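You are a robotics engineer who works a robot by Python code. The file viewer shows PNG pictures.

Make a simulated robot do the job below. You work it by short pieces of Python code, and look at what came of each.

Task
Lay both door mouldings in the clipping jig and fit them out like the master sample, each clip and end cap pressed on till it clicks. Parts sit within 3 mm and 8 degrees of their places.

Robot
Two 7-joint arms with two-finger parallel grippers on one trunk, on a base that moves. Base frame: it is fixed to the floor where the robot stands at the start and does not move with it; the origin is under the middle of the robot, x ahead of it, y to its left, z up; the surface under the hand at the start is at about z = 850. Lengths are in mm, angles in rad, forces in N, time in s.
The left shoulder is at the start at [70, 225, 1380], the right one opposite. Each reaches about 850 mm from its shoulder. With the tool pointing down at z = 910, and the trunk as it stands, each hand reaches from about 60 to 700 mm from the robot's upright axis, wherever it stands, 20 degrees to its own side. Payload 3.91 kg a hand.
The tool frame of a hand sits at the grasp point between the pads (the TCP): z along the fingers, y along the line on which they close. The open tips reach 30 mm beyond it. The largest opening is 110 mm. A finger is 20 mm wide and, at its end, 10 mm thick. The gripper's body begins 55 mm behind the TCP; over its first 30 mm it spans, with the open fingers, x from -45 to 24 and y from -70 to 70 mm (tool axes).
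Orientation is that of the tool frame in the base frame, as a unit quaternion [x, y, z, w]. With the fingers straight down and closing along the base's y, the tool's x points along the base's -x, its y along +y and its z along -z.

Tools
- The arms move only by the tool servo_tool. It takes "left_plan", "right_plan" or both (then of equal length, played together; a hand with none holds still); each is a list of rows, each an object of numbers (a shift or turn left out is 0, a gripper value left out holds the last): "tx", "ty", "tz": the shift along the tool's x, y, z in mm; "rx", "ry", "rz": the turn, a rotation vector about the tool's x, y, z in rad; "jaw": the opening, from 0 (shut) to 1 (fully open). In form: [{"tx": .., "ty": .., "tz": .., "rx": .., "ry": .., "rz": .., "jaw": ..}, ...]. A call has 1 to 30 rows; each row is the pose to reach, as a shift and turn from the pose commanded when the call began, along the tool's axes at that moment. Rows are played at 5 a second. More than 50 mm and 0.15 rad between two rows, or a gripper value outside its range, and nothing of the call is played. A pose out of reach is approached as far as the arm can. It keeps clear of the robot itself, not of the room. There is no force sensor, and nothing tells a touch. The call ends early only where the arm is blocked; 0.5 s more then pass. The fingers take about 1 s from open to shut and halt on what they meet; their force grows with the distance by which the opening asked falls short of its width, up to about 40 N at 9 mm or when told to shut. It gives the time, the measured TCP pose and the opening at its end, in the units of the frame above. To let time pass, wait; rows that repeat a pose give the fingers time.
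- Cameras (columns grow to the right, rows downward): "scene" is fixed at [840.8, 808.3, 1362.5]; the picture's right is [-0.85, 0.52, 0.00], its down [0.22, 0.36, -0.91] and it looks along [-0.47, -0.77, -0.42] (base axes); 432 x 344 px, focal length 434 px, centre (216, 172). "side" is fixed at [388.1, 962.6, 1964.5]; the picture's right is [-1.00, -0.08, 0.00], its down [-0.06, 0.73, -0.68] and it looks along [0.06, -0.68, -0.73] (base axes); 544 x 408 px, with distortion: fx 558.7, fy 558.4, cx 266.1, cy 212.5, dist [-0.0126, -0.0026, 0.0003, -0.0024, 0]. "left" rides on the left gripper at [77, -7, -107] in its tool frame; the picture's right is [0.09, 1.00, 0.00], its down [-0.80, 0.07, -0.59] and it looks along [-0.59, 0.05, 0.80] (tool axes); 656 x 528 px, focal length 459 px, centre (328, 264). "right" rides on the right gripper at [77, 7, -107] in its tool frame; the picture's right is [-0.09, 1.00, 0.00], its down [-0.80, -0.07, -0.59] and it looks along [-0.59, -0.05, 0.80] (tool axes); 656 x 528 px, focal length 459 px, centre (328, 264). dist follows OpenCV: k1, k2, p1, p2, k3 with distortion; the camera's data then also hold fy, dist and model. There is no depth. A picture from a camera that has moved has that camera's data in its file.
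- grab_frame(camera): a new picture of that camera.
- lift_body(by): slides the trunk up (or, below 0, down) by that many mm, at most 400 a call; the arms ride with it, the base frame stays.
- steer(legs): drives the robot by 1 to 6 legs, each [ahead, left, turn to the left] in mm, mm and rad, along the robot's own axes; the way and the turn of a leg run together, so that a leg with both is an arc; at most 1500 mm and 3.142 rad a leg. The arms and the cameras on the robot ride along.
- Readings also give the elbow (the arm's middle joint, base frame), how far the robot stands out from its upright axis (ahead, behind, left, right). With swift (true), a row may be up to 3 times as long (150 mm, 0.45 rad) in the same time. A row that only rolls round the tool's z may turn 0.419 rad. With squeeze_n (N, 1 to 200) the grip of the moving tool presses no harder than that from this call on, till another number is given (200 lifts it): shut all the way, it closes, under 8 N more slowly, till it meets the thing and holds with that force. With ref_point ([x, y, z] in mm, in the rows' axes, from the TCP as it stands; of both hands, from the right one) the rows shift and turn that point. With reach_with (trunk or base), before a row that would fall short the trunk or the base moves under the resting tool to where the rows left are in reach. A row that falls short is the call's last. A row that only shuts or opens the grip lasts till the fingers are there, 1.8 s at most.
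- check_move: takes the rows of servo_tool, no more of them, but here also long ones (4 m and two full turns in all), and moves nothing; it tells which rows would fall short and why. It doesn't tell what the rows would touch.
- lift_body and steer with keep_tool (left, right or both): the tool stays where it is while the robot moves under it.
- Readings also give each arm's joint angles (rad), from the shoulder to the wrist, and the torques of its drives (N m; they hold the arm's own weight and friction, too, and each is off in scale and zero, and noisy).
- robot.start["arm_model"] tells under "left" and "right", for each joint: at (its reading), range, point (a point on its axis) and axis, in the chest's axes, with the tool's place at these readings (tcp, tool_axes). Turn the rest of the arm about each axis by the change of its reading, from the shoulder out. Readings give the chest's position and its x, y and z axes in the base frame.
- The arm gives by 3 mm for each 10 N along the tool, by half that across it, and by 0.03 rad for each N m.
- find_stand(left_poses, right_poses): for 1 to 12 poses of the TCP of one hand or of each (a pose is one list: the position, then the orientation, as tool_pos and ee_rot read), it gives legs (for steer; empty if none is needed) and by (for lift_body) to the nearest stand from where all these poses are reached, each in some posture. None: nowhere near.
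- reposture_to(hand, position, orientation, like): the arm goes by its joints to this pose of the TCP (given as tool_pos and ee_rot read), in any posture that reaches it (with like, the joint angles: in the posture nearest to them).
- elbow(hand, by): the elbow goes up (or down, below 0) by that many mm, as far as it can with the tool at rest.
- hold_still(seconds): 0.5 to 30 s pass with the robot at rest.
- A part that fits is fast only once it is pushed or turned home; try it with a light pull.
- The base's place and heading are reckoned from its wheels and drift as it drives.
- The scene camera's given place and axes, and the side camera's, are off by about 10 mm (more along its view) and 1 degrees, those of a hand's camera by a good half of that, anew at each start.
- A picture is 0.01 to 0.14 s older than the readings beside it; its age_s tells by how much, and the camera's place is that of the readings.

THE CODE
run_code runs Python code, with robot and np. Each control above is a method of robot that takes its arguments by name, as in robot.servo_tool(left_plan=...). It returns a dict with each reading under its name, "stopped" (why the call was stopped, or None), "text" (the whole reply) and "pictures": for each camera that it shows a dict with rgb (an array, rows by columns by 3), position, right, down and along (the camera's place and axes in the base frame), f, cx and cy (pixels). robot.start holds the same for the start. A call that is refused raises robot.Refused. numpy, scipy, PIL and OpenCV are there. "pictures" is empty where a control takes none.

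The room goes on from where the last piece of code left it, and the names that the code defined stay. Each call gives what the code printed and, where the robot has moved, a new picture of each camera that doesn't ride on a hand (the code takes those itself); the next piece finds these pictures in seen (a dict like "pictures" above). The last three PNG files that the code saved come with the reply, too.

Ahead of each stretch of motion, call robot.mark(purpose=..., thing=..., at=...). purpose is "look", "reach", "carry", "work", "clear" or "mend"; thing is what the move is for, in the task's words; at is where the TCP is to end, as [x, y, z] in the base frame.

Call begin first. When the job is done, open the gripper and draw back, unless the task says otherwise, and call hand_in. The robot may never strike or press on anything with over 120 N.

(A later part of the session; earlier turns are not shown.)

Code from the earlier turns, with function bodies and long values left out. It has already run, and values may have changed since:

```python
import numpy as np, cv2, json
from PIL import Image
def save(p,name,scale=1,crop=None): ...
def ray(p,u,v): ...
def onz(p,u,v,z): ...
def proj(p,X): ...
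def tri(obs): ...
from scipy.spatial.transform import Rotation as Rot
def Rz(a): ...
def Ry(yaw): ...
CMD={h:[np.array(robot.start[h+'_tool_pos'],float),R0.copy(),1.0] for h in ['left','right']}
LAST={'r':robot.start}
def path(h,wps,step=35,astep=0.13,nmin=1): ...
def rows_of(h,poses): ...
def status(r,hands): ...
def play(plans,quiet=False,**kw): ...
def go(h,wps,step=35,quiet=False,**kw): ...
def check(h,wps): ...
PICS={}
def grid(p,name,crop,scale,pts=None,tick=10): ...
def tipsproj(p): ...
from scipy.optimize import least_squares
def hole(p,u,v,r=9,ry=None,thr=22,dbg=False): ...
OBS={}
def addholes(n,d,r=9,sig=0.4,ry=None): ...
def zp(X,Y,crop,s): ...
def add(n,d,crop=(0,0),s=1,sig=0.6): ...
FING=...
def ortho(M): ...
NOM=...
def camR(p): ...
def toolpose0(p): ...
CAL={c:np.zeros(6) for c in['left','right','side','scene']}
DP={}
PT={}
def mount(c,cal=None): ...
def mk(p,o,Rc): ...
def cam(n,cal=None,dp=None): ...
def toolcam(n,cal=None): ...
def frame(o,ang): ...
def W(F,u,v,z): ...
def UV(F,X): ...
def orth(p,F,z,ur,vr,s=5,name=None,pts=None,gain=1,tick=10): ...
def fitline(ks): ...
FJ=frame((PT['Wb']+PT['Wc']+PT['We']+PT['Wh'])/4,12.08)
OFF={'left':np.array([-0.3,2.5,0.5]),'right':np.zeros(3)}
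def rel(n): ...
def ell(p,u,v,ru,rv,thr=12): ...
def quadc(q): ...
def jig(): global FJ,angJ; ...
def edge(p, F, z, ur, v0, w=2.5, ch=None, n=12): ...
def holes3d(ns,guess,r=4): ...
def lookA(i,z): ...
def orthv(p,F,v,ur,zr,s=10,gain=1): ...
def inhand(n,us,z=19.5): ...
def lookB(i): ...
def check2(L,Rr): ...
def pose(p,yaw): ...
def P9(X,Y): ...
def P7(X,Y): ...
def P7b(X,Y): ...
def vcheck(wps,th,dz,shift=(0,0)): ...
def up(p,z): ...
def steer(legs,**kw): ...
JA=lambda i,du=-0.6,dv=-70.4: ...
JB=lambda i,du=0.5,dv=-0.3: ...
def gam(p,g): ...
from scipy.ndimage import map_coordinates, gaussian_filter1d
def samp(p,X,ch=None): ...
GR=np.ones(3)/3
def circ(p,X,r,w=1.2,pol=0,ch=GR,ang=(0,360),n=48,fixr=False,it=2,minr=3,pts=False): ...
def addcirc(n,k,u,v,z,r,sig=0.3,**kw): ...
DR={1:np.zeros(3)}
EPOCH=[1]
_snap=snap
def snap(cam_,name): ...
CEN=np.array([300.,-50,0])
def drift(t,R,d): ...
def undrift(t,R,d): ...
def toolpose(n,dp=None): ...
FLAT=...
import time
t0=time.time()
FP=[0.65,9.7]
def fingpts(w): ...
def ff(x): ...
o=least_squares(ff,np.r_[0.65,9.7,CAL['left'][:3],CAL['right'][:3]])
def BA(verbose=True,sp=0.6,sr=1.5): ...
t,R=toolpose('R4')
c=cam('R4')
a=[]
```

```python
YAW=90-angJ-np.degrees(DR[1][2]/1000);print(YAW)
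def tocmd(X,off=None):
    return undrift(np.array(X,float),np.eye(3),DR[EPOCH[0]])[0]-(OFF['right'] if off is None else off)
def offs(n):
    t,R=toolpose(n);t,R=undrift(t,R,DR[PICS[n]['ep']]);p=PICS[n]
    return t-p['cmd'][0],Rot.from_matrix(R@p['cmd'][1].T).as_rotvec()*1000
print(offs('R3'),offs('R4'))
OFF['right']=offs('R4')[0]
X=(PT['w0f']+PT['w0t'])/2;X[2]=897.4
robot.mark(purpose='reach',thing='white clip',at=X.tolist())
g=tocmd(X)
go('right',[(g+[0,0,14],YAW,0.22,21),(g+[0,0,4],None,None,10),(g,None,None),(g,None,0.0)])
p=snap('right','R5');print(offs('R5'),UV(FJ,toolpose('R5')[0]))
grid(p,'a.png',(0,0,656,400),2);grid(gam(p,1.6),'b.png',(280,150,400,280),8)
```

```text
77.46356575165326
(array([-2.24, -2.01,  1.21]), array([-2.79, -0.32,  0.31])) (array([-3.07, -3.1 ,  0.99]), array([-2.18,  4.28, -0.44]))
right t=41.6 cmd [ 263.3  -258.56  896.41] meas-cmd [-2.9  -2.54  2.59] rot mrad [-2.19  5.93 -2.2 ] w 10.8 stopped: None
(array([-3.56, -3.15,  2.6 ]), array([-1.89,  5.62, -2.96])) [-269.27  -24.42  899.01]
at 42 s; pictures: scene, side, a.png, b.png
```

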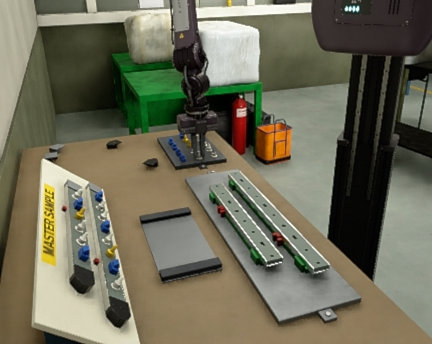

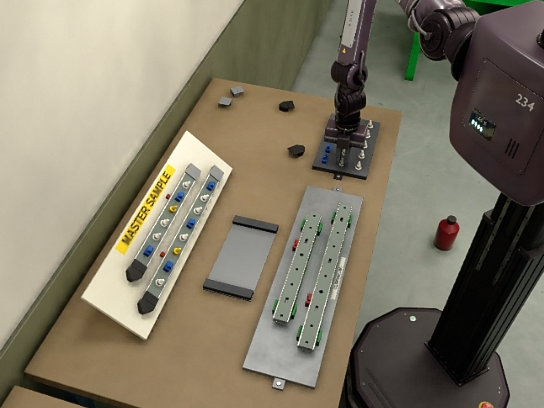

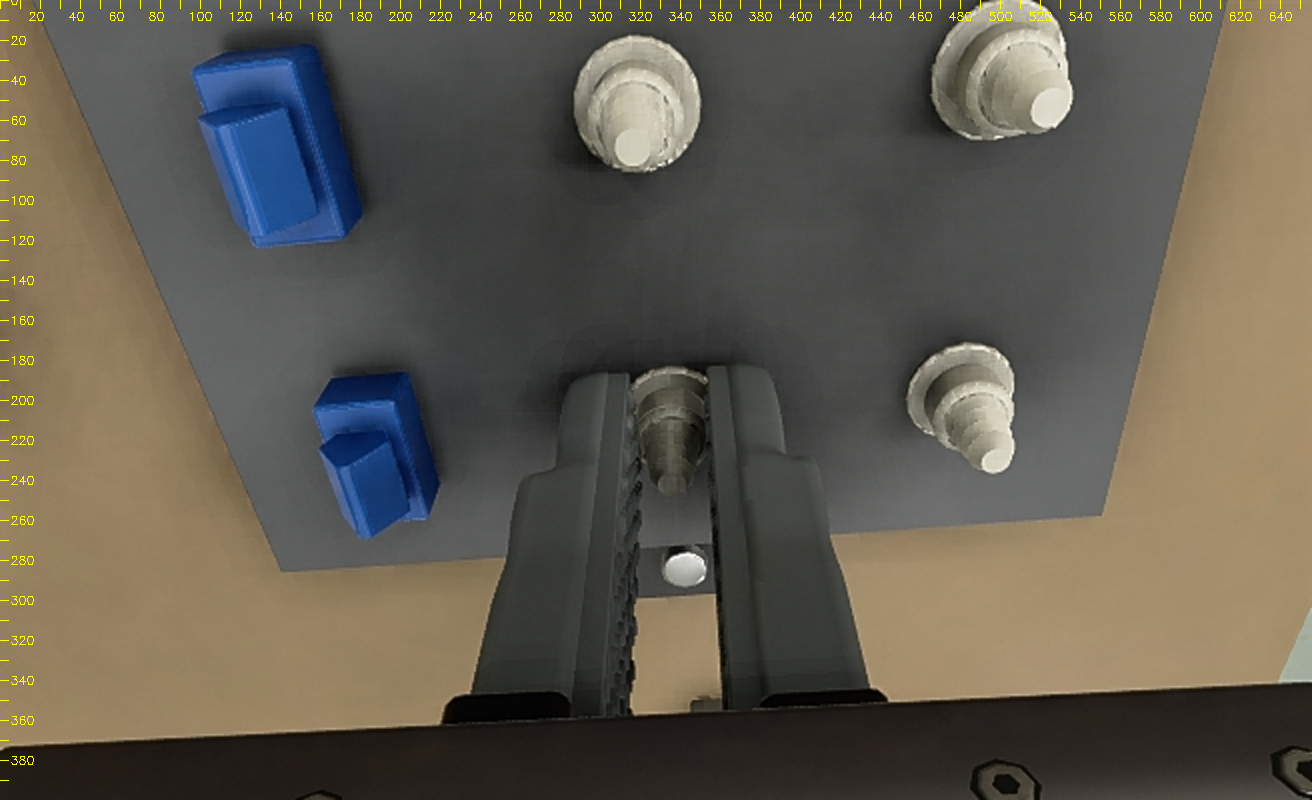

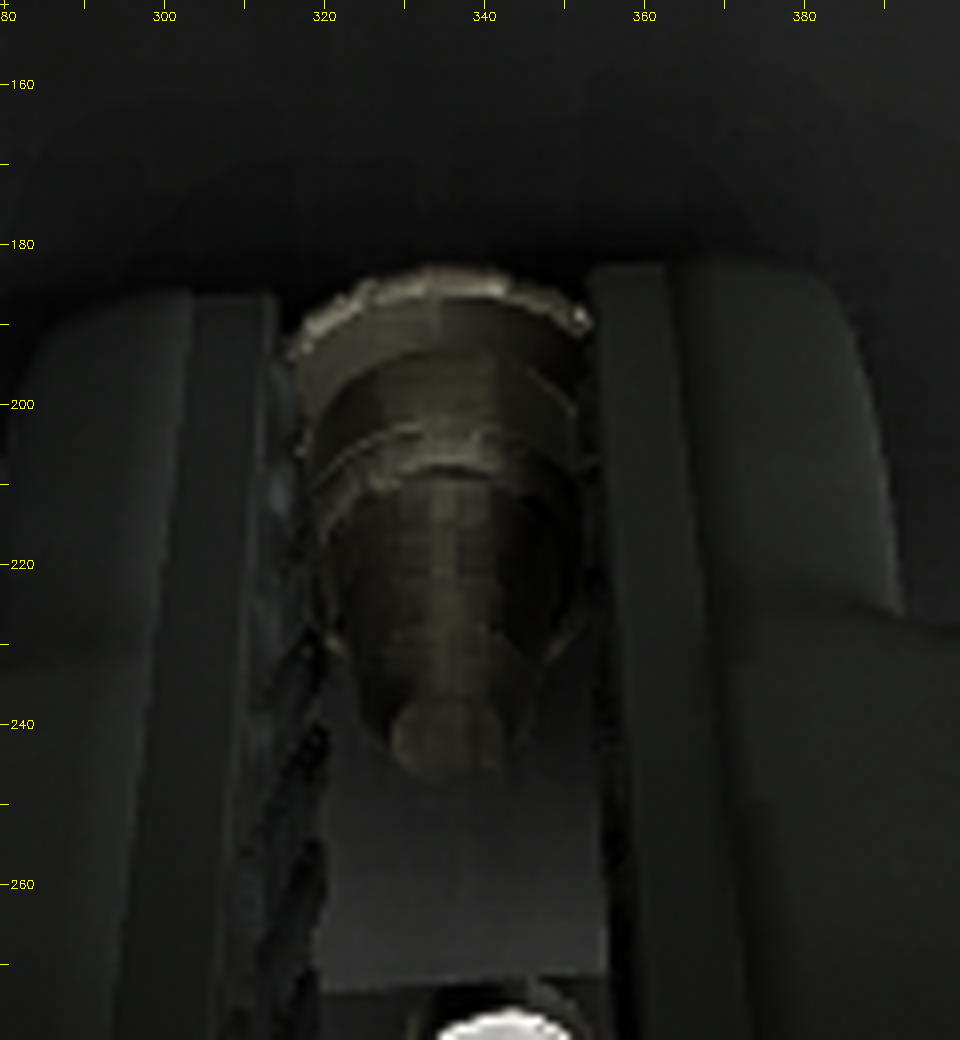

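```python
def solve(n,obs,sp=1.0,sr=1.5,extra=None,show=True):
    """obs: list of (X, uv, sigma)"""
    X=np.array([o[0] for o in obs]);uv=np.array([o[1] for o in obs]);sg=np.array([o[2] for o in obs])[:,None]
    def f(d):
        c=cam(n,None,d);r=[d/[sp,sp,sp,sr,sr,sr]]
        if len(X): r.append(((proj(c,X)-uv)/sg).ravel())
        if extra: r.append(extra(c))
        return np.concatenate(r)
    o=least_squares(f,DP.get(n,np.zeros(6)),loss='soft_l1',f_scale=2.);DP[n]=o.x
    if show:
        sd=np.sqrt(np.diag(np.linalg.inv(o.jac.T@o.jac)))
        print(n,'dp',o.x,'sd',sd,'px res',np.round((proj(cam(n),X)-uv),2).tolist() if len(X) else '')
def cobs(n,X,r,pol,sig=.25,**kw):
    c=cam(n);o=circ(c,X,r,pol=pol,**kw)
    if o is None or o['n']<0.45*kw.get('n',48) or abs(o['r']-r)>0.35: print('no circle',UV(FJ,X),o);return []
    return [(np.array(X),proj(c,o['c']),sig)]
PT['w1t']=onz(cam('R4'),*OBS['R4','w1t'][:2],PT['w0t'][2]);PT['w1f']=onz(cam('R4'),*OBS['R4','w1f'][:2],PT['w0f'][2])
ob=[]
for k,r in[('w1t',2.25),('w2t',2.25),('w1f',9),('w2f',9),('bt',4.4)]:
    o=cobs('R5',PT[k],r,-1,w=1.8);ob+=o
    if o: OBS['R5',k]=tuple(o[0][1])+(.3,)
add('R5',dict(T1=(282,571.5),T2=(1102,515)),(0,0),2,0.6)
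ob+=[(PT[k],OBS['R5',k][:2],.6) for k in('T1','T2')]
solve('R5',ob)
t,R=toolpose('R5');print(UV(FJ,t),[R.T@(PT[k]-t) for k in('w0f','w0t')])
FT=(np.zeros(3),np.array([1.,0,0]),np.array([0,1.,0]))
def white_in_hand(n,zf,show=True):
    tc=toolcam(n)
    a=circ(tc,[0,0,zf-21.4],2.25,pol=0,ch=None,w=1.0,minr=1);b=circ(tc,[0,0,zf],9.0,pol=0,ch=None,w=1.0,ang=(-35,35),n=24,fixr=True)
    if show: print(n,'top',a,'\n   flange',b)
    return a,b
zf=(R.T@(PT['w0f']-t))[2];white_in_hand('R5',zf)
c=CMD['right'][0].copy()
robot.mark(purpose='carry',thing='white clip',at=W(FJ,295,-70.4,922).tolist())
go('right',[(c+[0,0,4],None,None),(c+[0,0,16],None,None,6),(c+[0,0,45],None,None,15)])
p=snap('right','R6');snap('scene','C17');print(offs('R6'),UV(FJ,toolpose('R6')[0]));white_in_hand('R6',zf)
grid(gam(p,1.0),'a.png',(280,130,400,280),7);grid(PICS['C17'],'b.png',(170,100,230,170),14)
```

```text
R5 dp [-0.2  -0.24  0.21 -0.24 -0.2   0.57] sd [0.04 0.06 0.13 1.2  1.11 0.69] px res [[-0.01, 0.0], [0.02, 0.05], [0.01, 0.02], [-0.06, -0.06], [0.02, -0.05], [-0.12, 0.26], [0.26, -0.13]]
[-269.55  -24.56  899.22] [array([-0.45, -0.72, 32.59]), array([-0.57, -0.73, 11.2 ])]
R5 top {'c': array([-0.49, -0.03, 11.19]), 'r': 2.184, 'med': 0.038, 'n': 35} 
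   flange {'c': array([-0.28,  0.16, 32.59]), 'r': 9.0, 'med': 0.106, 'n': 19}
right t=43.0 cmd [ 263.3  -258.56  941.41] meas-cmd [-2.3  -3.04  3.09] rot mrad [-1.25  1.56  0.61] w 10.7 stopped: None
(array([-2.39, -2.95,  3.11]), array([-1.4 ,  1.96, -1.05])) [-268.82  -23.31  944.53]
R6 top {'c': array([-0.5 , -0.11, 11.19]), 'r': 2.169, 'med': 0.052, 'n': 40} 
   flange {'c': array([-0.19, -0.05, 32.59]), 'r': 9.0, 'med': 0.063, 'n': 20}
at 43 s; pictures: scene, side, a.png, b.png
```

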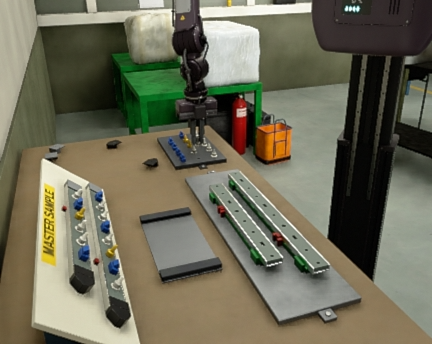

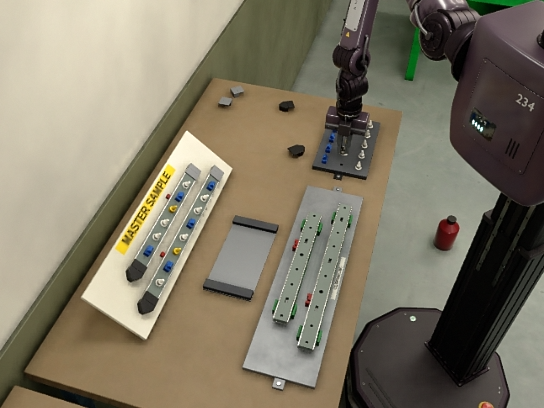

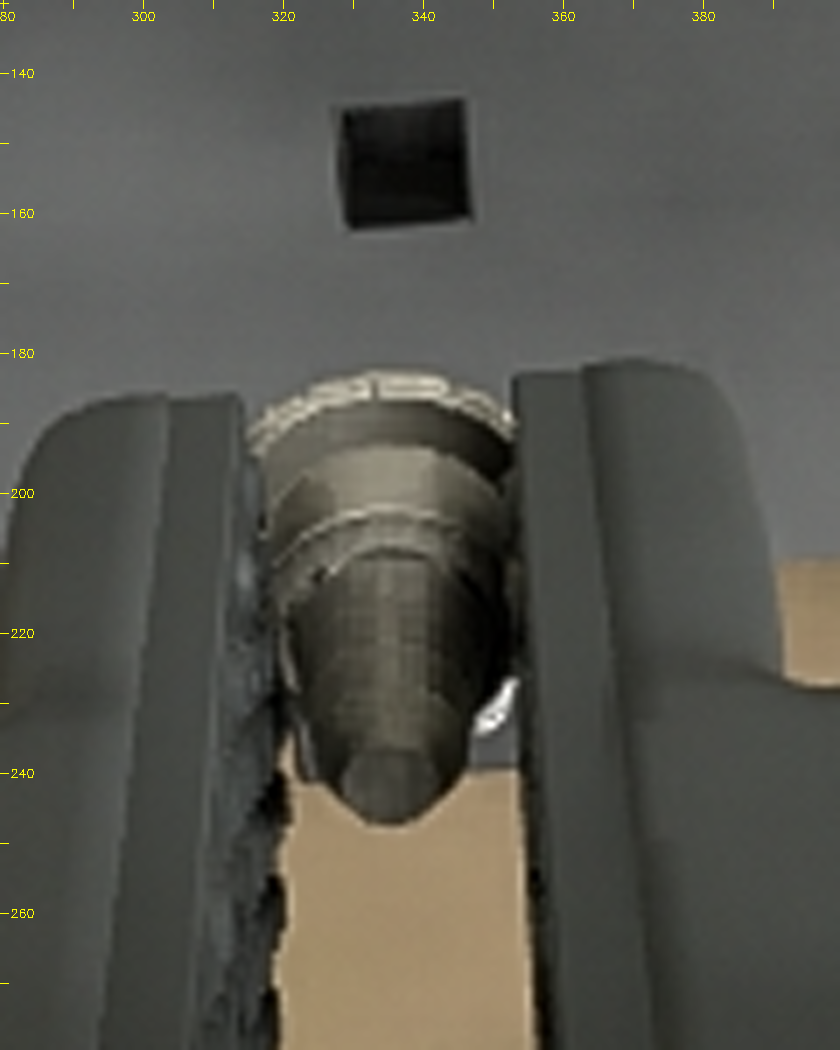

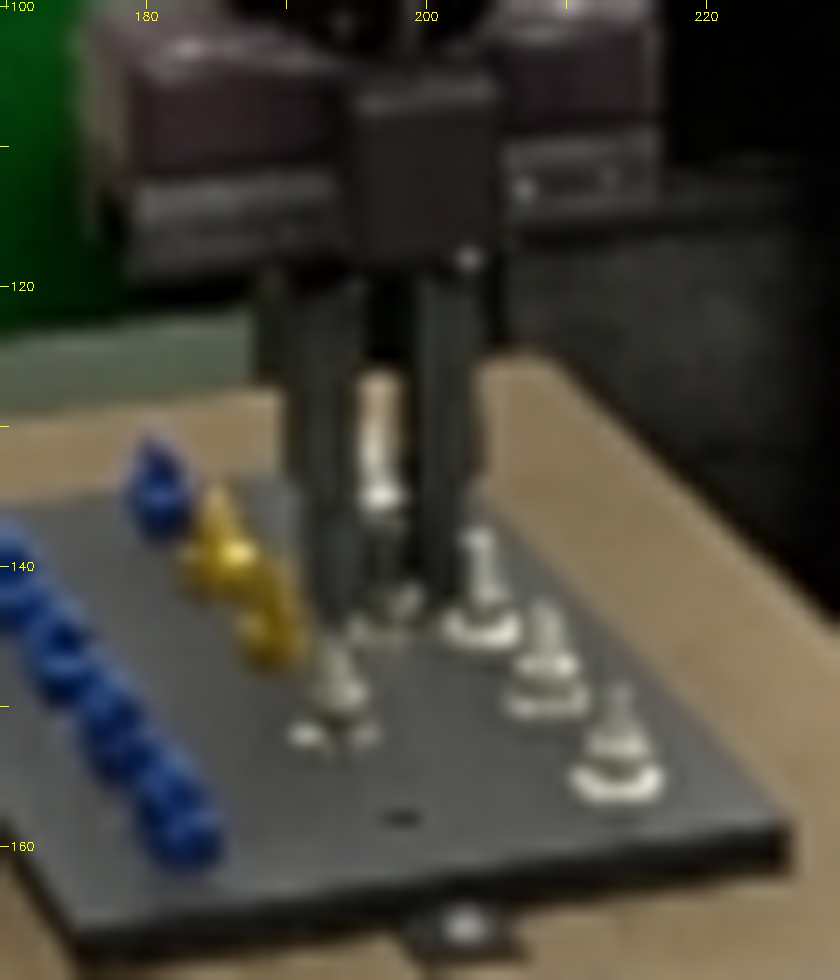

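```python
UA=np.array([-208]+list(np.linspace(-165,165,8))+[208]);UB=np.array([-158]+list(np.linspace(-115,115,6))+[158])
ZM=888.35
MO={'A':dict(U=UA,kind='rsrrsrbsrr',F=frame(W(FJ,129.7,-70.15,0),angJ)),'B':dict(U=UB,kind='rrsbrrsr',F=frame(W(FJ,131.0,-0.18,0),angJ))}
def HP(m,i,z=None): return W(MO[m]['F'],MO[m]['U'][i],0,ZM if z is None else z)
FULL=set()
X=HP('A',8,947)
OFF['right']=np.array([-2.4,-2.9,2.0]);g=tocmd(X);c=CMD['right'][0].copy()
go('right',[(c*.9+g*.1+[0,0,12],None,None,30),(c*.1+g*.9+[0,0,14],None,None,42),(g+[0,0,6],None,None,30),(g,None,None)])
p=snap('right','R7');print(offs('R7'),UV(FJ,toolpose('R7')[0]));white_in_hand('R7',zf);print(LAST['r']['right_joint angles'],LAST['r']['right_elbow'])
grid(p,'a.png',(0,0,656,400),2,proj(cam('R7'),np.array([HP('A',i) for i in range(10)]+[HP('B',i) for i in range(8)])))
```

```text
right t=47.3 cmd [339.9  301.64 945.  ] meas-cmd [-2.4  -2.44  2.5 ] rot mrad [-2.5   3.12  0.61] w 10.8 stopped: None
(array([-1.89, -2.66,  2.32]), array([-2.71,  2.17, -0.08])) [295.04 -69.71 947.32]
R7 top {'c': array([-0.49,  0.12, 11.19]), 'r': 2.185, 'med': 0.045, 'n': 37} 
   flange {'c': array([-0.11,  0.27, 32.59]), 'r': 9.0, 'med': 0.088, 'n': 16}
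[1.314, 0.195, -1.761, 1.255, -1.264, -0.164, 1.843] [360.0, 25.4, 1302.6]
at 47 s; pictures: scene, side, a.png
```

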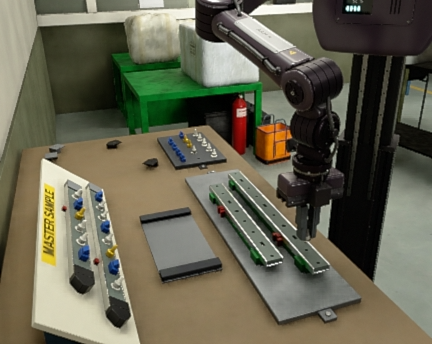

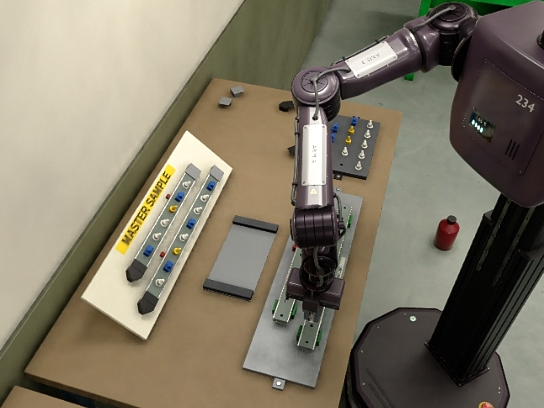

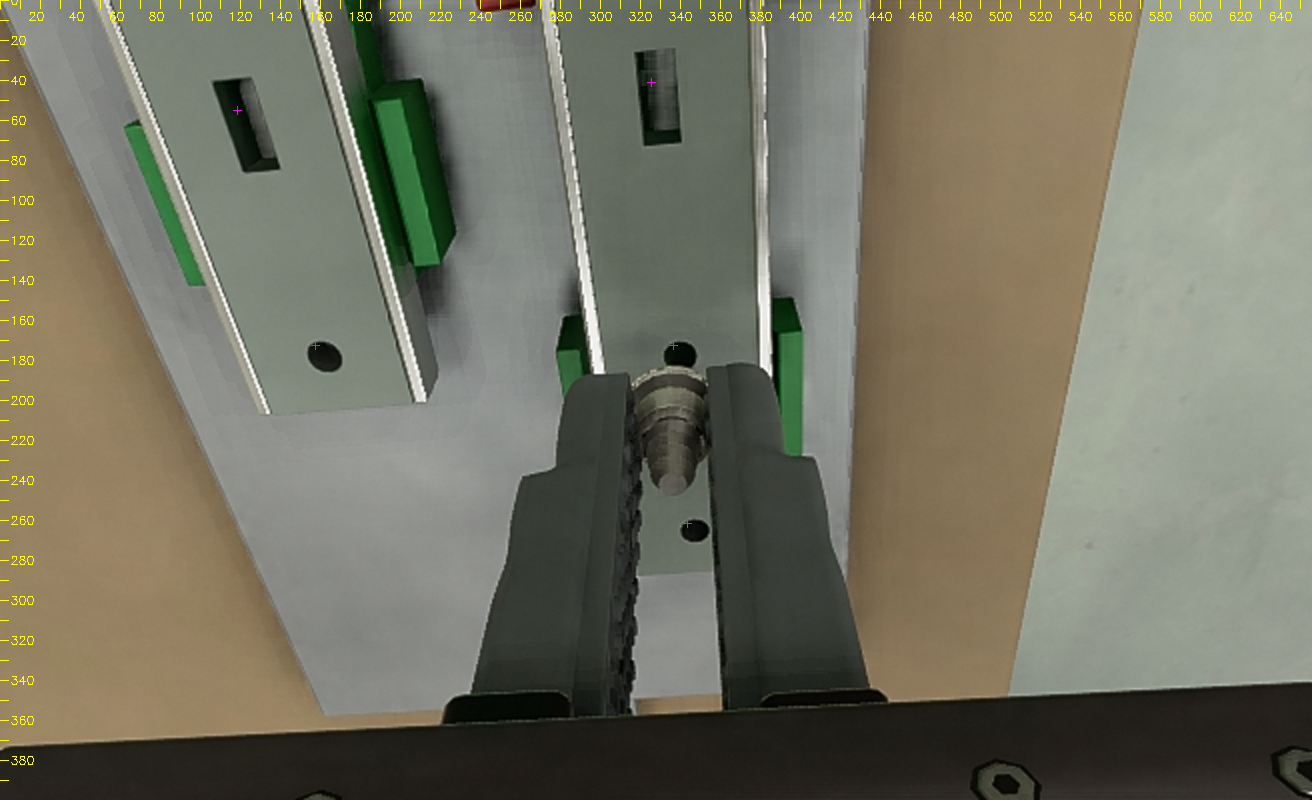

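```python
def occl(p,q,held=None):
    w=max(p['w'],8);u,v=q[...,0],q[...,1]
    d=(w-10.8)/2
    lo=np.interp(v,[183,233,238,350],[280-3*d,276-3.4*d,259-3.4*d,234-4.6*d])-3;hi=np.interp(v,[180,226,230,346],[390+3.05*d,394+3.4*d,410+3.4*d,436+4.6*d])+3
    top=np.interp(u,[150,336,520],[194,181,167])-3
    o=(v>top)&(u>lo)&(u<hi)
    o|=v>np.interp(u,[0,656],[368,337])-4
    o|=(u<2)|(u>653)|(v<2)
    if held is not None: o|=held(q)
    return o
def holemodel(m,i):
    F=MO[m]['F'];k=MO[m]['kind'][i];c=HP(m,i)
    if k=='s':
        P_=[];N=[]
        for sg in(1,-1):
            for a in np.linspace(-6,6,9): P_.append(c+F[1]*a+F[2]*3.2*sg);N.append(F[2]*sg)
            for a in np.linspace(-2.2,2.2,7): P_.append(c+F[2]*a+F[1]*7.2*sg);N.append(F[1]*sg)
        return np.array(P_),np.array(N)
    a=np.radians(np.arange(0,360,11.25));N=np.stack([np.cos(a),np.sin(a),0*a],-1)
    return c+N*(4.7 if k=='b' else 3.2),N
def findedge(c,Pm,N,w,thr=14):
    # from the outer (top face) side inward: first clear change of colour
    s=np.arange(w+0.6,-w-1e-9,-0.05);v,ok=samp(c,Pm[:,None]+N[:,None]*s[None,:,None])
    ref=v[:,:6].mean(1);d=np.linalg.norm(v-ref[:,None],axis=2)
    g=np.linalg.norm(gaussian_filter1d(v,2,axis=1,order=1,mode='nearest'),axis=2)
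    out=np.full(len(Pm),np.nan)
    for j in range(len(Pm)):
        if not ok[j].all(): continue
        ii=np.nonzero(d[j]>thr)[0]
        if len(ii)==0 or ii[0]<7: continue
        a,b=max(ii[0]-4,0),min(ii[0]+12,len(s));k=a+g[j,a:b].argmax();out[j]=s[k]
    return out
EW=15.35
def track(n,main,held=None,w0=2.4,show=True,sp=1.5,other=0.25,extra=None):
    p=PICS[n];info={}
    for it,w in enumerate([w0,1.2,0.7,0.6]):
        c=cam(n);items=[]
        for m in MO:
            F=MO[m]['F'];sg=0.1 if m==main else 0.1/other*(1 if it else 0.4)
            for i in range(len(MO[m]['U'])):
                if (m,i) in FULL: continue
                if (HP(m,i)-c['position'])@c['along']<30: continue
                Pm,N=holemodel(m,i);vis=~occl(p,proj(c,Pm),held)&~occl(p,proj(c,Pm+N*(w+.6)),held)
                if vis.sum()<10: continue
                s=findedge(c,Pm[vis],N[vis],w);g=np.isfinite(s)
                if g.sum()>=8: items.append((m+str(i),Pm[vis][g],N[vis][g],proj(c,(Pm[vis]+N[vis]*s[:,None])[g]),sg))
            L=MO[m]['U'][-1]+12-(24 if (m,len(MO[m]['U'])-1) in FULL else 3);L0=MO[m]['U'][0]-12+(24 if (m,0) in FULL else 3)
            for sgn in(1,-1):
                us=np.arange(L0,L,3.);Pm=np.array([W(F,u,sgn*EW,ZM) for u in us]);N=np.tile(-sgn*F[2],(len(us),1))
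                vis=((Pm-c['position'])@c['along']>30);vis[vis]=~occl(p,proj(c,Pm[vis]),held)&~occl(p,proj(c,Pm[vis]+N[vis]*(w+.6)),held)
                if vis.sum()<5: continue
                s=findedge(c,Pm[vis],N[vis],w,thr=20);g=np.isfinite(s)
                if g.sum()>=5: items.append((m+('+' if sgn>0 else '-'),Pm[vis][g],N[vis][g],proj(c,(Pm[vis]+N[vis]*s[:,None])[g]),sg*2.5))
        if extra: items+=extra(c,w)
        def res(c,it_):
            _,Pm,N,q,sg=it_
            d=c['along']+((q[:,:1]-c['cx'])/c['f'])*c['right']+((q[:,1:]-c['cy'])/c['f'])*c['down']
            E=c['position']+d*((Pm[:,2]-c['position'][2])/d[:,2])[:,None]
            return ((E-Pm)*N).sum(1)
        def f(d):
            c=cam(n,None,d);return np.concatenate([d/[sp,sp,sp*.6,1.5,1.5,3]]+[res(c,x)/x[4] for x in items])
        o=least_squares(f,DP.get(n,np.zeros(6)),loss='soft_l1' if it<2 else 'cauchy',f_scale=1.5);DP[n]=o.x
    c=cam(n);sd=np.sqrt(np.diag(np.linalg.inv(o.jac.T@o.jac)))
    rep=[]
    for x in items:
        r=res(c,x)
        if x[0][1] in '+-': rep.append('%s n%d m%.2f s%.2f'%(x[0],len(r),np.median(r),np.std(r)))
        else:
            F=MO[main]['F'];A=np.c_[x[2]@F[1],x[2]@F[2],np.ones(len(r))];k=least_squares(lambda y:A@y-r,np.zeros(3),loss='cauchy',f_scale=.1).x
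            rep.append('%s n%d du%.2f dv%.2f dr%.2f'%(x[0],len(r),*k))
    if show: print(n,'dp',o.x,'sd',sd[:3],'|',' | '.join(rep))
    return sd
DP['R7']=np.r_[(FJ[1]*-2+FJ[2]*1.3)[:2],0,0,0,0]
track('R7','A',other=1);track('R7','A')
t,R=toolpose('R7');print(UV(MO['A']['F'],t),R.T@(HP('A',8)-t))
c=cam('R7');print(circ(c,HP('A',9),3.2,pol=1),HP('A',9))
```

```text
R7 dp [ 0.48 -2.6  -0.51  2.09 -4.18 -4.45] sd [0.12 0.16 0.16] | A7 n32 du0.09 dv0.06 dr0.08 | A8 n15 du0.01 dv-0.03 dr0.05 | A+ n21 m0.01 s0.16 | A- n20 m-0.11 s0.06 | B6 n32 du-0.02 dv0.06 dr0.22 | B7 n32 du-0.08 dv-0.03 dr0.15 | B+ n23 m0.13 s0.12 | B- n22 m0.55 s0.25
R7 dp [ 0.66 -2.61 -0.36  1.39 -0.99 -4.3 ] sd [0.1  0.13 0.14] | A7 n32 du0.08 dv0.07 dr0.09 | A8 n15 du-0.01 dv-0.02 dr0.03 | A+ n21 m0.05 s0.16 | A- n20 m-0.15 s0.06 | B6 n32 du-0.07 dv0.08 dr0.21 | B7 n32 du-0.15 dv-0.05 dr0.16 | B+ n23 m0.11 s0.12 | B- n23 m0.60 s0.24
[162.93   1.64 946.96] [-2.16  1.6  58.61]
{'c': array([344.46, 343.55, 888.35]), 'r': 3.172, 'med': 0.035, 'n': 48} [344.66 343.75 888.35]
at 47 s; pictures: none, as the robot has not moved
```

```python
def addtrack(n,keys):
    c=cam(n)
    for m,i in keys:
        Pm,N=holemodel(m,i);vis=~occl(PICS[n],proj(c,Pm))&~occl(PICS[n],proj(c,Pm+N*1.4)) if (m,i)!=('A',9) or n!='R7' else np.ones(len(Pm),bool)
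        s=findedge(c,Pm[vis],N[vis],0.8);g=np.isfinite(s)
        A=np.c_[N[vis][g][:,:2],np.ones(g.sum())];k=least_squares(lambda y:A@y-s[g],np.zeros(3),loss='cauchy',f_scale=.1).x
        q=proj(c,HP(m,i)+[k[0],k[1],0]);OBS[n,'J%s%d'%(m,i)]=(q[0],q[1],.3)
addtrack('R7',[('A',7),('A',8),('A',9),('B',6),('B',7)])
s=BA();jig()
def refit():
    global ZM
    ZM=np.mean([PT[k][2] for k in('JA5','JA8','JB5','JB7')])
    for m,ks in(('A',[0,2,5,6,8,9]),('B',[0,1,3,4,5,7])):
        d=np.array([PT['J%s%d'%(m,i)] for i in ks]);U=MO[m]['U'][ks]
        k=np.polyfit(U,d[:,:2],1);MO[m]['F']=frame(k[1],np.degrees(np.arctan2(k[0][0],k[0][1])))
        print(m,UV(FJ,MO[m]['F'][0]),np.degrees(np.arctan2(k[0][0],k[0][1])),'scale',np.linalg.norm(k[0]),ZM)
refit()
track('R7','A');t,R=toolpose('R7');print(UV(MO['A']['F'],t),R.T@(HP('A',8)-t),offs('R7'))
t5,R5_=toolpose('R5');zf=(R5_.T@(PT['w0f']-t5))[2];print(zf,R5_.T@(PT['w0f']-t5),R5_.T@(PT['w0t']-t5))
for n in('R5','R6','R7'): white_in_hand(n,zf)
```

```text
C0 rms 0.09 {} None
C15 rms 0.07 {} None
L0 rms 0.22 {} [-0.01 -0.16  0.4   0.12 -0.93 -0.47]
L1 rms 0.20 {} [ 0.18 -0.56 -0.22 -0.88  0.01  0.13]
L10 rms 0.08 {} [-0.04 -0.   -0.12 -0.06  0.02 -0.14]
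L12 rms 0.01 {} [ 0.13  0.04 -0.01  0.   -0.03 -0.05]
L13 rms 0.07 {} [-0.91  0.52  0.87  0.23  0.38 -0.02]
L14 rms 0.02 {} [ 0.29 -0.   -0.12 -0.03 -0.08 -0.06]
L2 rms 0.10 {} [ 0.12 -0.03  0.11 -0.   -0.29 -0.07]
L3 rms 0.23 {} [ 0.11  0.68 -0.16  0.13  0.1   0.38]
L9 rms 0.02 {} [ 0.12 -0.23 -0.1  -0.08 -0.06 -0.  ]
R1 rms 0.18 {} [-0.15 -0.22 -0.25 -0.62  0.2   0.21]
R2 rms 0.09 {} [ 0.04  0.14  0.01  0.18 -0.05  0.08]
R3 rms 0.10 {} [-0.7   0.79  0.16  0.64  0.48  0.27]
R4 rms 0.04 {} [ 0.68 -0.31 -0.22 -0.23 -0.29 -0.16]
R5 rms 0.06 {} [-0.09  0.05  0.07 -0.04 -0.1   0.39]
R7 rms 0.03 {} [ 0.07 -0.59 -0.24 -0.2   0.05 -0.28]
S0 rms 0.18 {'A7': [-0.2, 0.8]} None
S15 rms 0.13 {} None
fing L0 [ 0.17 -0.01  0.36  0.1  -0.09 -0.1   0.12 -0.13]
fing L1 [-0.05  0.24  0.31  0.31  0.09 -0.06  0.04 -0.6 ]
fing R0 [-0.43 -0.15 -0.56 -1.36 -0.05 -0.1  -0.18 -0.06]
fing L2 [ 0.04  0.16 -0.93  2.17  0.01 -0.47 -0.12 -1.78]
fing R4 [ 0.3  -0.32  0.31  0.54  0.07  0.77  0.95  1.44]
left [  0.36   1.17  -1.97  -7.29   2.16 -17.02] sd [0.3  0.33 0.28 1.82 1.92 1.55]
right [ 1.26 -1.28  0.67 -3.   -7.66 -8.97] sd [0.53 0.58 0.42 3.67 3.44 1.81]
side [  0.87   4.13 -11.45   5.59   5.99  -3.87] sd [5.3  3.08 5.16 3.46 3.65 3.18]
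scene [ -3.36   5.76  14.79   7.15 -10.53  15.14] sd [2.82 2.09 2.81 2.56 2.79 3.18]
drift {1: array([0.11, 1.76, 4.71])} [0.62 0.77 2.21]
FS1 [ 60.21  23.72 878.66]
FS2 [ 80.23  23.54 878.69]
Wa [-14.63  25.73 880.22]
Wb [-15.13  19.76 880.23]
Wc [ 14.78  19.23 880.23]
Wd [ 15.06  25.12 880.24]
We [-15.16 -19.63 880.26]
Wf [-14.79 -25.01 880.24]
Wg [ 14.75 -25.28 880.24]
Wh [ 15.13 -19.92 880.25]
spot [ 25.49  44.39 861.94]
FL1 [210.4  -46.47 878.67]
FL2 [230.56 -46.37 878.68]
Wi [245.91  25.08 880.23]
Wj [245.04  19.83 880.24]
Wk [245.96 -19.85 880.23]
Wl [245.49 -25.07 880.24]
12.17416937267146 [341.76  -1.21   0.  ]
A [130.22 -70.22   0.  ] 12.104464443055257 scale 1.0033624266631287 888.1647571842602
B [131.55  -0.15   0.  ] 12.091533265409055 scale 1.0027894720473847 888.1647571842602
R7 dp [-0.15 -1.13 -0.44  0.75 -0.95 -2.3 ] sd [0.09 0.1  0.14] | A7 n32 du0.06 dv0.07 dr0.09 | A8 n15 du0.02 dv-0.01 dr0.04 | A+ n21 m0.05 s0.16 | A- n20 m-0.15 s0.06 | B6 n32 du-0.05 dv0.02 dr0.21 | B7 n32 du-0.11 dv-0.04 dr0.16 | B+ n23 m0.14 s0.10 | B- n22 m0.53 s0.25
[162.85   1.63 946.89] [-2.27  1.59 58.72] (array([-2.05, -3.79,  1.89]), array([-1.97,  1.22, -2.38]))
32.9321052642657 [-0.65 -0.73 32.93] [-0.75 -0.71 11.56]
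R5 top {'c': array([-0.68, -0.02, 11.53]), 'r': 2.19, 'med': 0.043, 'n': 36} 
   flange {'c': array([-0.45,  0.15, 32.93]), 'r': 9.0, 'med': 0.093, 'n': 18}
R6 top {'c': array([-0.69, -0.09, 11.53]), 'r': 2.172, 'med': 0.054, 'n': 40} 
   flange {'c': array([-0.37, -0.06, 32.93]), 'r': 9.0, 'med': 0.05, 'n': 19}
R7 top {'c': array([-0.66,  0.13, 11.53]), 'r': 2.192, 'med': 0.039, 'n': 37} 
   flange {'c': array([-0.28,  0.28, 32.93]), 'r': 9.0, 'med': 0.075, 'n': 17}
at 47 s; pictures: none, as the robot has not moved
```

```python
YAW=90-angJ-np.degrees(DR[1][2]/1000)
def err(n,m,i,peg):
    t,R=toolpose(n);F=MO[m]['F'];d=HP(m,i)-(t+R@np.array(peg))
    e=np.array([d@F[1],d@F[2],-d[2]]);print(n,'move needed u %.2f v %.2f | flange gap %.2f'%tuple(e),'off',*offs(n));return d
PEG=[-0.5,0.15,34.8]
d=err('R7','A',8,PEG)
c=CMD['right'][0]+[d[0],d[1],0]
go('right',[(c+[0,0,-6],None,None),(c+[0,0,-11],None,None)])
p=snap('right','R8');DP['R8']=DP['R7'].copy();track('R8','A');white_in_hand('R8',zf);d=err('R8','A',8,PEG)
snap('scene','C18')
grid(PICS['C18'],'b.png',(280,215,340,275),14)
```

```text
R7 move needed u 1.72 v -1.45 | flange gap 23.92 off [-2.05 -3.79  1.89] [-1.97  1.22 -2.38]
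right t=48.2 cmd [338.84 303.63 934.  ] meas-cmd [-2.94 -2.33  2.9 ] rot mrad [-2.5   3.12  0.61] w 10.8 stopped: None
R8 dp [ -0.59   0.18  -1.52  -0.01 -13.2   -3.78] sd [0.17 0.1  0.33] | A7 n32 du0.01 dv0.05 dr0.05 | A+ n19 m0.06 s0.15 | A- n19 m-0.05 s0.06 | B6 n32 du-0.03 dv-0.04 dr0.22 | B7 n31 du-0.04 dv-0.05 dr0.18 | B+ n24 m0.16 s0.07 | B- n22 m0.43 s0.20
R8 top {'c': array([-0.66,  0.16, 11.53]), 'r': 2.199, 'med': 0.049, 'n': 39} 
   flange {'c': array([-0.26,  0.18, 32.93]), 'r': 9.0, 'med': 0.055, 'n': 21}
R8 move needed u -0.98 v 1.19 | flange gap 12.75 off [-3.37 -2.57  1.72] [-2.04 -9.62 -3.33]
at 48 s; pictures: scene, side, b.png
```

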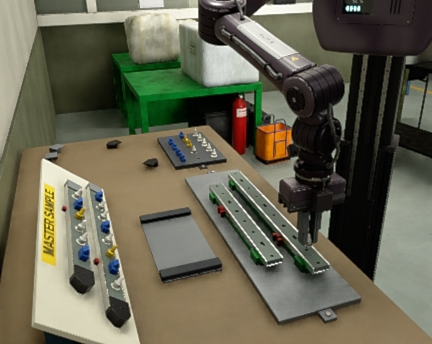

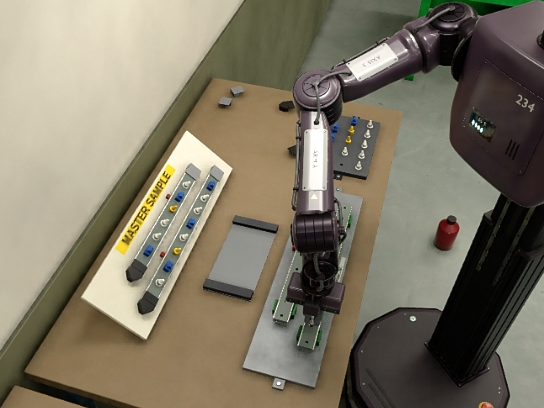

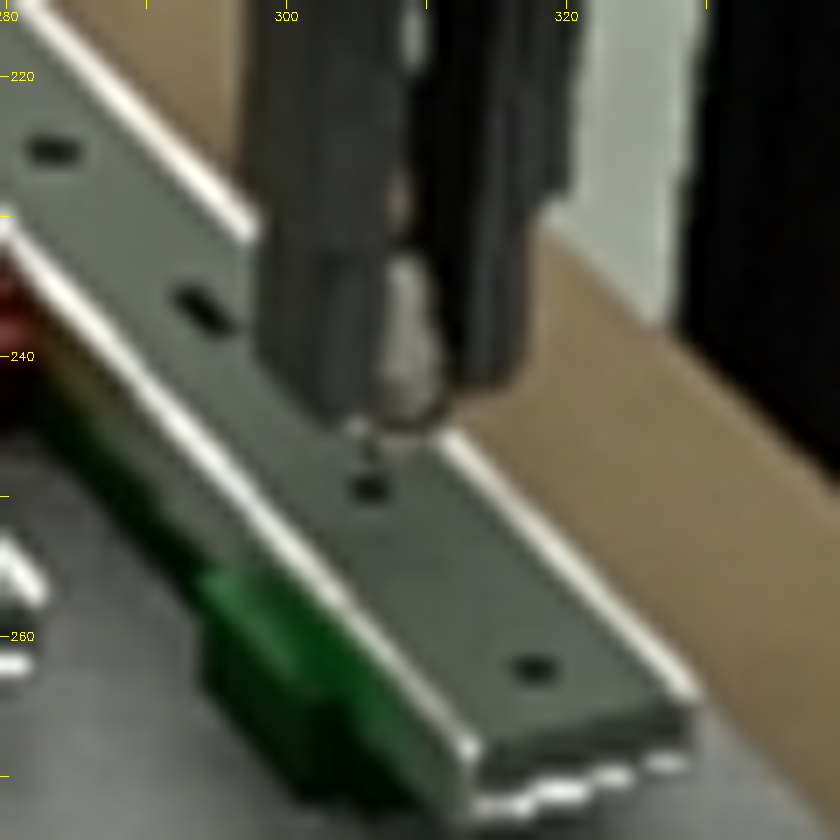

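```python
def rob(r,k): return np.sign(r)*k*np.sqrt(np.log1p((r/k)**2))
DP0=np.zeros(6)
def track(n,main,held=None,w0=2.4,show=True,sp=1.5,other=0.3,extra=None,init=None):
    p=PICS[n]
    if init is not None: DP[n]=np.array(init,float)
    for it,w in enumerate([w0,1.2,0.7,0.6]):
        c=cam(n);items=[]
        for m in MO:
            F=MO[m]['F'];sg=0.12 if m==main else 0.12/other
            for i in range(len(MO[m]['U'])):
                if (m,i) in FULL: continue
                if (HP(m,i)-c['position'])@c['along']<30: continue
                Pm,N=holemodel(m,i);vis=~occl(p,proj(c,Pm),held)&~occl(p,proj(c,Pm+N*(w+.6)),held)
                if vis.sum()<10: continue
                s=findedge(c,Pm[vis],N[vis],w);g=np.isfinite(s)
                if g.sum()>=8: items.append((m+str(i),Pm[vis][g],N[vis][g],proj(c,(Pm[vis]+N[vis]*s[:,None])[g]),sg))
            if m!=main: continue
            L=MO[m]['U'][-1]+12-(24 if (m,len(MO[m]['U'])-1) in FULL else 3);L0=MO[m]['U'][0]-12+(24 if (m,0) in FULL else 3)
            for sgn in(1,-1):
                us=np.arange(L0,L,3.);Pm=np.array([W(F,u,sgn*EW,ZM) for u in us]);N=np.tile(-sgn*F[2],(len(us),1))
                vis=((Pm-c['position'])@c['along']>30);vis[vis]=~occl(p,proj(c,Pm[vis]),held)&~occl(p,proj(c,Pm[vis]+N[vis]*(w+.6)),held)
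                if vis.sum()<5: continue
                s=findedge(c,Pm[vis],N[vis],w,thr=20);g=np.isfinite(s)
                if g.sum()>=5: items.append((m+('+' if sgn>0 else '-'),Pm[vis][g],N[vis][g],proj(c,(Pm[vis]+N[vis]*s[:,None])[g]),0.3))
        if extra: items+=extra(c,w)
        def res(c,it_):
            _,Pm,N,q,sg=it_
            d=c['along']+((q[:,:1]-c['cx'])/c['f'])*c['right']+((q[:,1:]-c['cy'])/c['f'])*c['down']
            E=c['position']+d*((Pm[:,2]-c['position'][2])/d[:,2])[:,None]
            r=((E-Pm)*N).sum(1)
            if it_[0][1] not in '+-' and len(r)>=26 and it>0: r=r-np.clip(np.median(r),-.3,.3)*0.8
            return r
        k=[8,3,1.5,1.5][it]
        def f(d):
            c=cam(n,None,d);return np.concatenate([(d-DP0)/[sp,sp,0.7,1.2,1.2,2.5]]+[rob(res(c,x)/x[4],k) for x in items])
        o=least_squares(f,DP.get(n,np.zeros(6)));DP[n]=o.x
    c=cam(n);sd=np.sqrt(np.diag(np.linalg.inv(o.jac.T@o.jac)))
    rep=[]
    for x in items:
        r=res(c,x)
        if x[0][1] in '+-': rep.append('%s n%d m%.2f s%.2f'%(x[0],len(r),np.median(r),np.std(r)))
        else:
            F=MO[main]['F'];A=np.c_[x[2]@F[1],x[2]@F[2],np.ones(len(r))];k=least_squares(lambda y:A@y-r,np.zeros(3),loss='cauchy',f_scale=.1).x
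            rep.append('%s n%d du%.2f dv%.2f'%(x[0],len(r),*k[:2]))
    if show: print(n,'dp',o.x,'sd',sd[:3],'|',' | '.join(rep))
    return sd
track('R7','A');err('R7','A',8,PEG)
track('R8','A',init=DP['R7']);d=err('R8','A',8,PEG)
grid(PICS['R8'],'a.png',(0,0,656,400),2,proj(cam('R8'),np.array([HP('A',i) for i in range(10)]+[HP('B',i) for i in range(8)])))
```

```text
R7 dp [-0.16 -1.16 -0.25  0.35 -0.42 -2.02] sd [0.07 0.08 0.13] | A7 n32 du0.02 dv0.06 | A8 n15 du0.06 dv-0.02 | A+ n21 m0.05 s0.16 | A- n20 m-0.16 s0.06 | B6 n32 du-0.07 dv0.08 | B7 n32 du-0.07 dv-0.00
R7 move needed u 1.77 v -1.43 | flange gap 24.11 off [-2.06 -3.82  2.07] [-2.36  1.76 -2.1 ]
R8 dp [-0.17 -0.06 -0.37  0.36 -0.58 -2.43] sd [0.05 0.06 0.13] | A7 n32 du0.01 dv0.04 | A+ n19 m0.05 s0.15 | A- n19 m-0.20 s0.06 | B6 n32 du-0.11 dv0.07 | B7 n31 du-0.08 dv-0.03
R8 move needed u -0.75 v 1.16 | flange gap 13.90 off [-2.95 -2.81  2.87] [-1.6   3.   -1.96]
at 48 s; pictures: a.png
```

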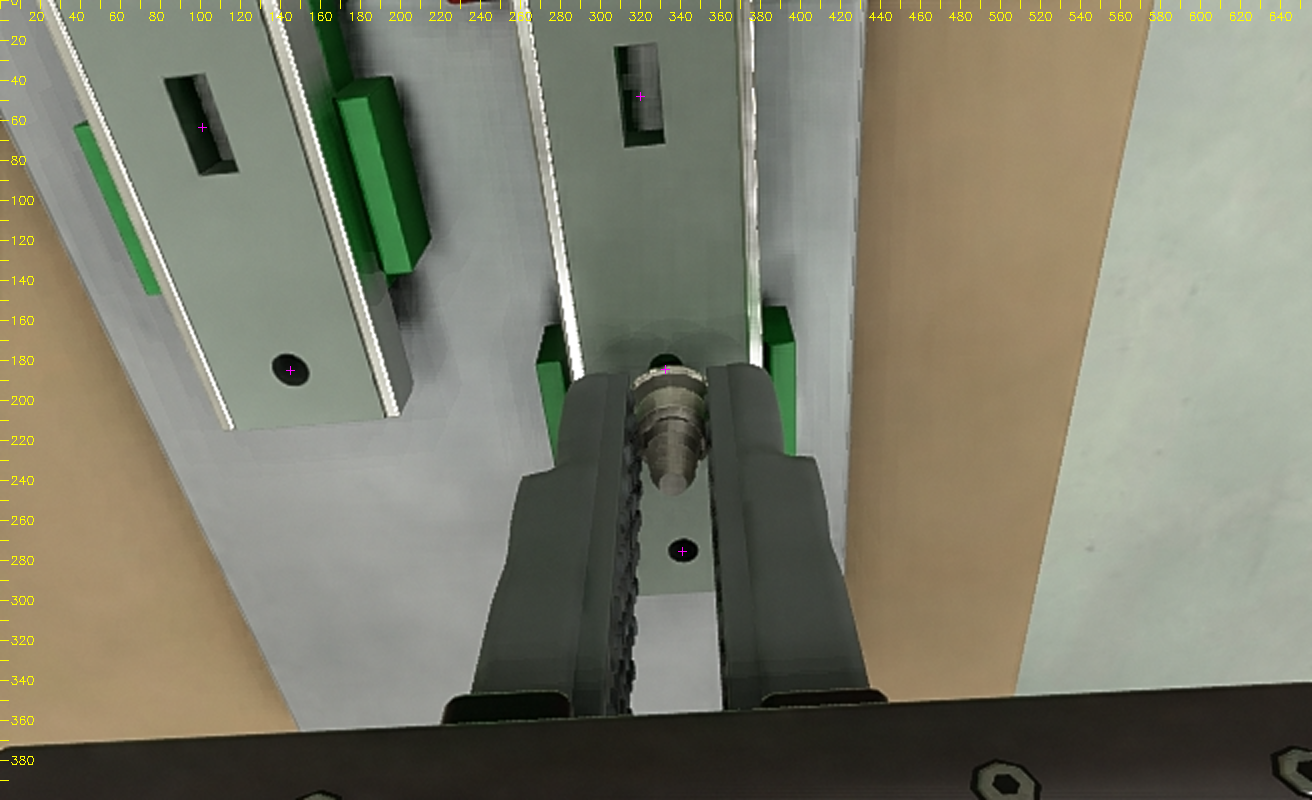

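```python
NR=[8]
def shot(m,i,peg,held=None,**kw):
    prev='R%d'%NR[0];NR[0]+=1;n='R%d'%NR[0];snap('right',n)
    init=kw.pop('init',None)
    if init is None: init=np.r_[DP0[:2],0,0,0,DP0[5]]
    track(n,m,held,init=init,**kw);return n,err(n,m,i,peg)
DP0=np.array([-0.15,-0.6,-0.3,0,0,-2.2])
c=CMD['right'][0]+[d[0],d[1],0]
go('right',[(c+[0,0,-4],None,None)])
n,d=shot('A',8,PEG)
```

```text
right t=48.7 cmd [339.82 302.65 930.  ] meas-cmd [-2.82 -1.35  1.6 ] rot mrad [-2.5   3.12  0.61] w 10.8 stopped: None
R9 dp [-0.38 -0.61  1.11  0.1  -0.98 -1.08] sd [0.06 0.06 0.16] | A7 n32 du-0.01 dv0.04 | A+ n19 m0.02 s0.13 | A- n18 m-0.22 s0.07 | B6 n32 du-0.08 dv0.04 | B7 n31 du-0.10 dv-0.09
R9 move needed u -0.25 v -0.05 | flange gap 9.57 off [-2.86 -2.53  2.54] [-3.32  2.8  -1.79]
at 49 s; pictures: scene, side
```

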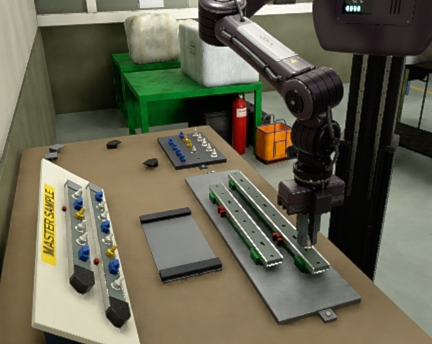

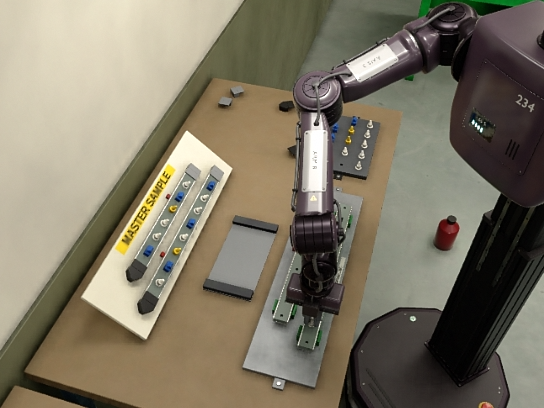

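```python
robot.mark(purpose='work',thing='white clip',at=HP('A',8,ZM+34.8).tolist())
c=CMD['right'][0]+[d[0],d[1],0]
go('right',[(c+[0,0,-9.5],None,None,3.2)])
n,d=shot('A',8,PEG);white_in_hand(n,zf);print(LAST['r']['right_joint torques'])
```

```text
right t=49.8 cmd [339.72 302.41 920.5 ] meas-cmd [-2.12 -2.71  2.6 ] rot mrad [-2.81  0.31 -3.76] w 10.8 stopped: None
R10 dp [-0.66  0.1   0.42  0.33 -0.98  1.48] sd [0.05 0.06 0.16] | A7 n32 du0.02 dv0.03 | A+ n17 m0.04 s0.13 | A- n17 m-0.20 s0.17 | B6 n32 du-0.15 dv0.07 | B7 n30 du-0.16 dv-0.05
R10 move needed u 0.39 v 0.21 | flange gap 0.68 off [-3.23 -2.89  3.15] [-2.48  0.62 -2.88]
R10 top {'c': array([-0.66,  0.08, 11.53]), 'r': 2.161, 'med': 0.046, 'n': 43} 
   flange {'c': array([-0.35,  0.18, 32.93]), 'r': 9.0, 'med': 0.091, 'n': 18}
[23.54, -1.12, 6.34, 1.19, 0.02, 0.27, -0.02]
at 50 s; pictures: scene, side
```

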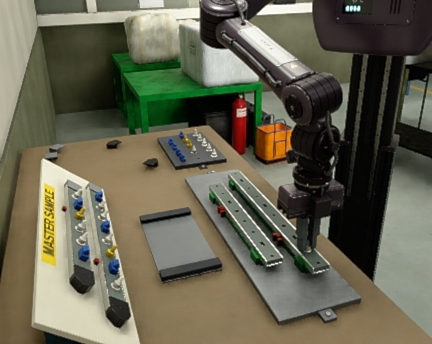

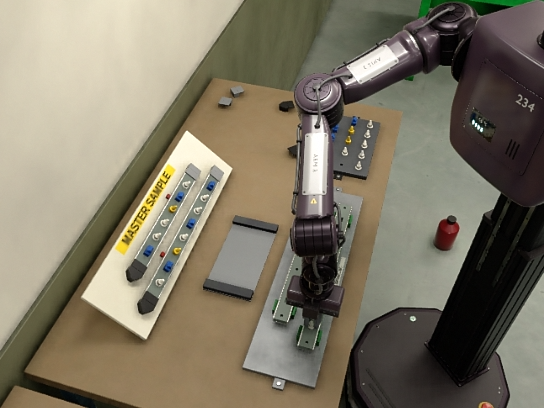

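```python
cs=CMD['right'][0].copy()
go('right',[(cs+[0,0,-8.5],None,None,2.9)])
n,d=shot('A',8,PEG);white_in_hand(n,zf);print(LAST['r']['right_joint torques'])
grid(PICS[n],'a.png',(240,130,440,330),5)
```

```text
right t=50.7 cmd [339.72 302.41 912.  ] meas-cmd [-3.52 -2.21 10.7 ] rot mrad [-2.81  0.31 -3.76] w 10.9 stopped: None
R11 dp [ 0.01 -0.3   0.02  0.34 -0.76  0.7 ] sd [0.05 0.06 0.16] | A7 n32 du0.01 dv0.03 | A+ n17 m0.05 s0.18 | A- n17 m-0.15 s0.07 | B6 n32 du-0.09 dv0.06 | B7 n32 du-0.11 dv-0.08
R11 move needed u 0.44 v 0.18 | flange gap -0.32 off [-3.23 -2.89 10.64] [-4.28 -0.18 -2.96]
R11 top {'c': array([-0.98,  0.05, 11.53]), 'r': 2.187, 'med': 0.067, 'n': 39} 
   flange {'c': array([-0.73, -0.32, 32.93]), 'r': 9.0, 'med': 0.123, 'n': 16}
[15.2, -0.93, 2.91, -0.02, 1.49, -0.32, -0.05]
at 51 s; pictures: scene, side, a.png
```

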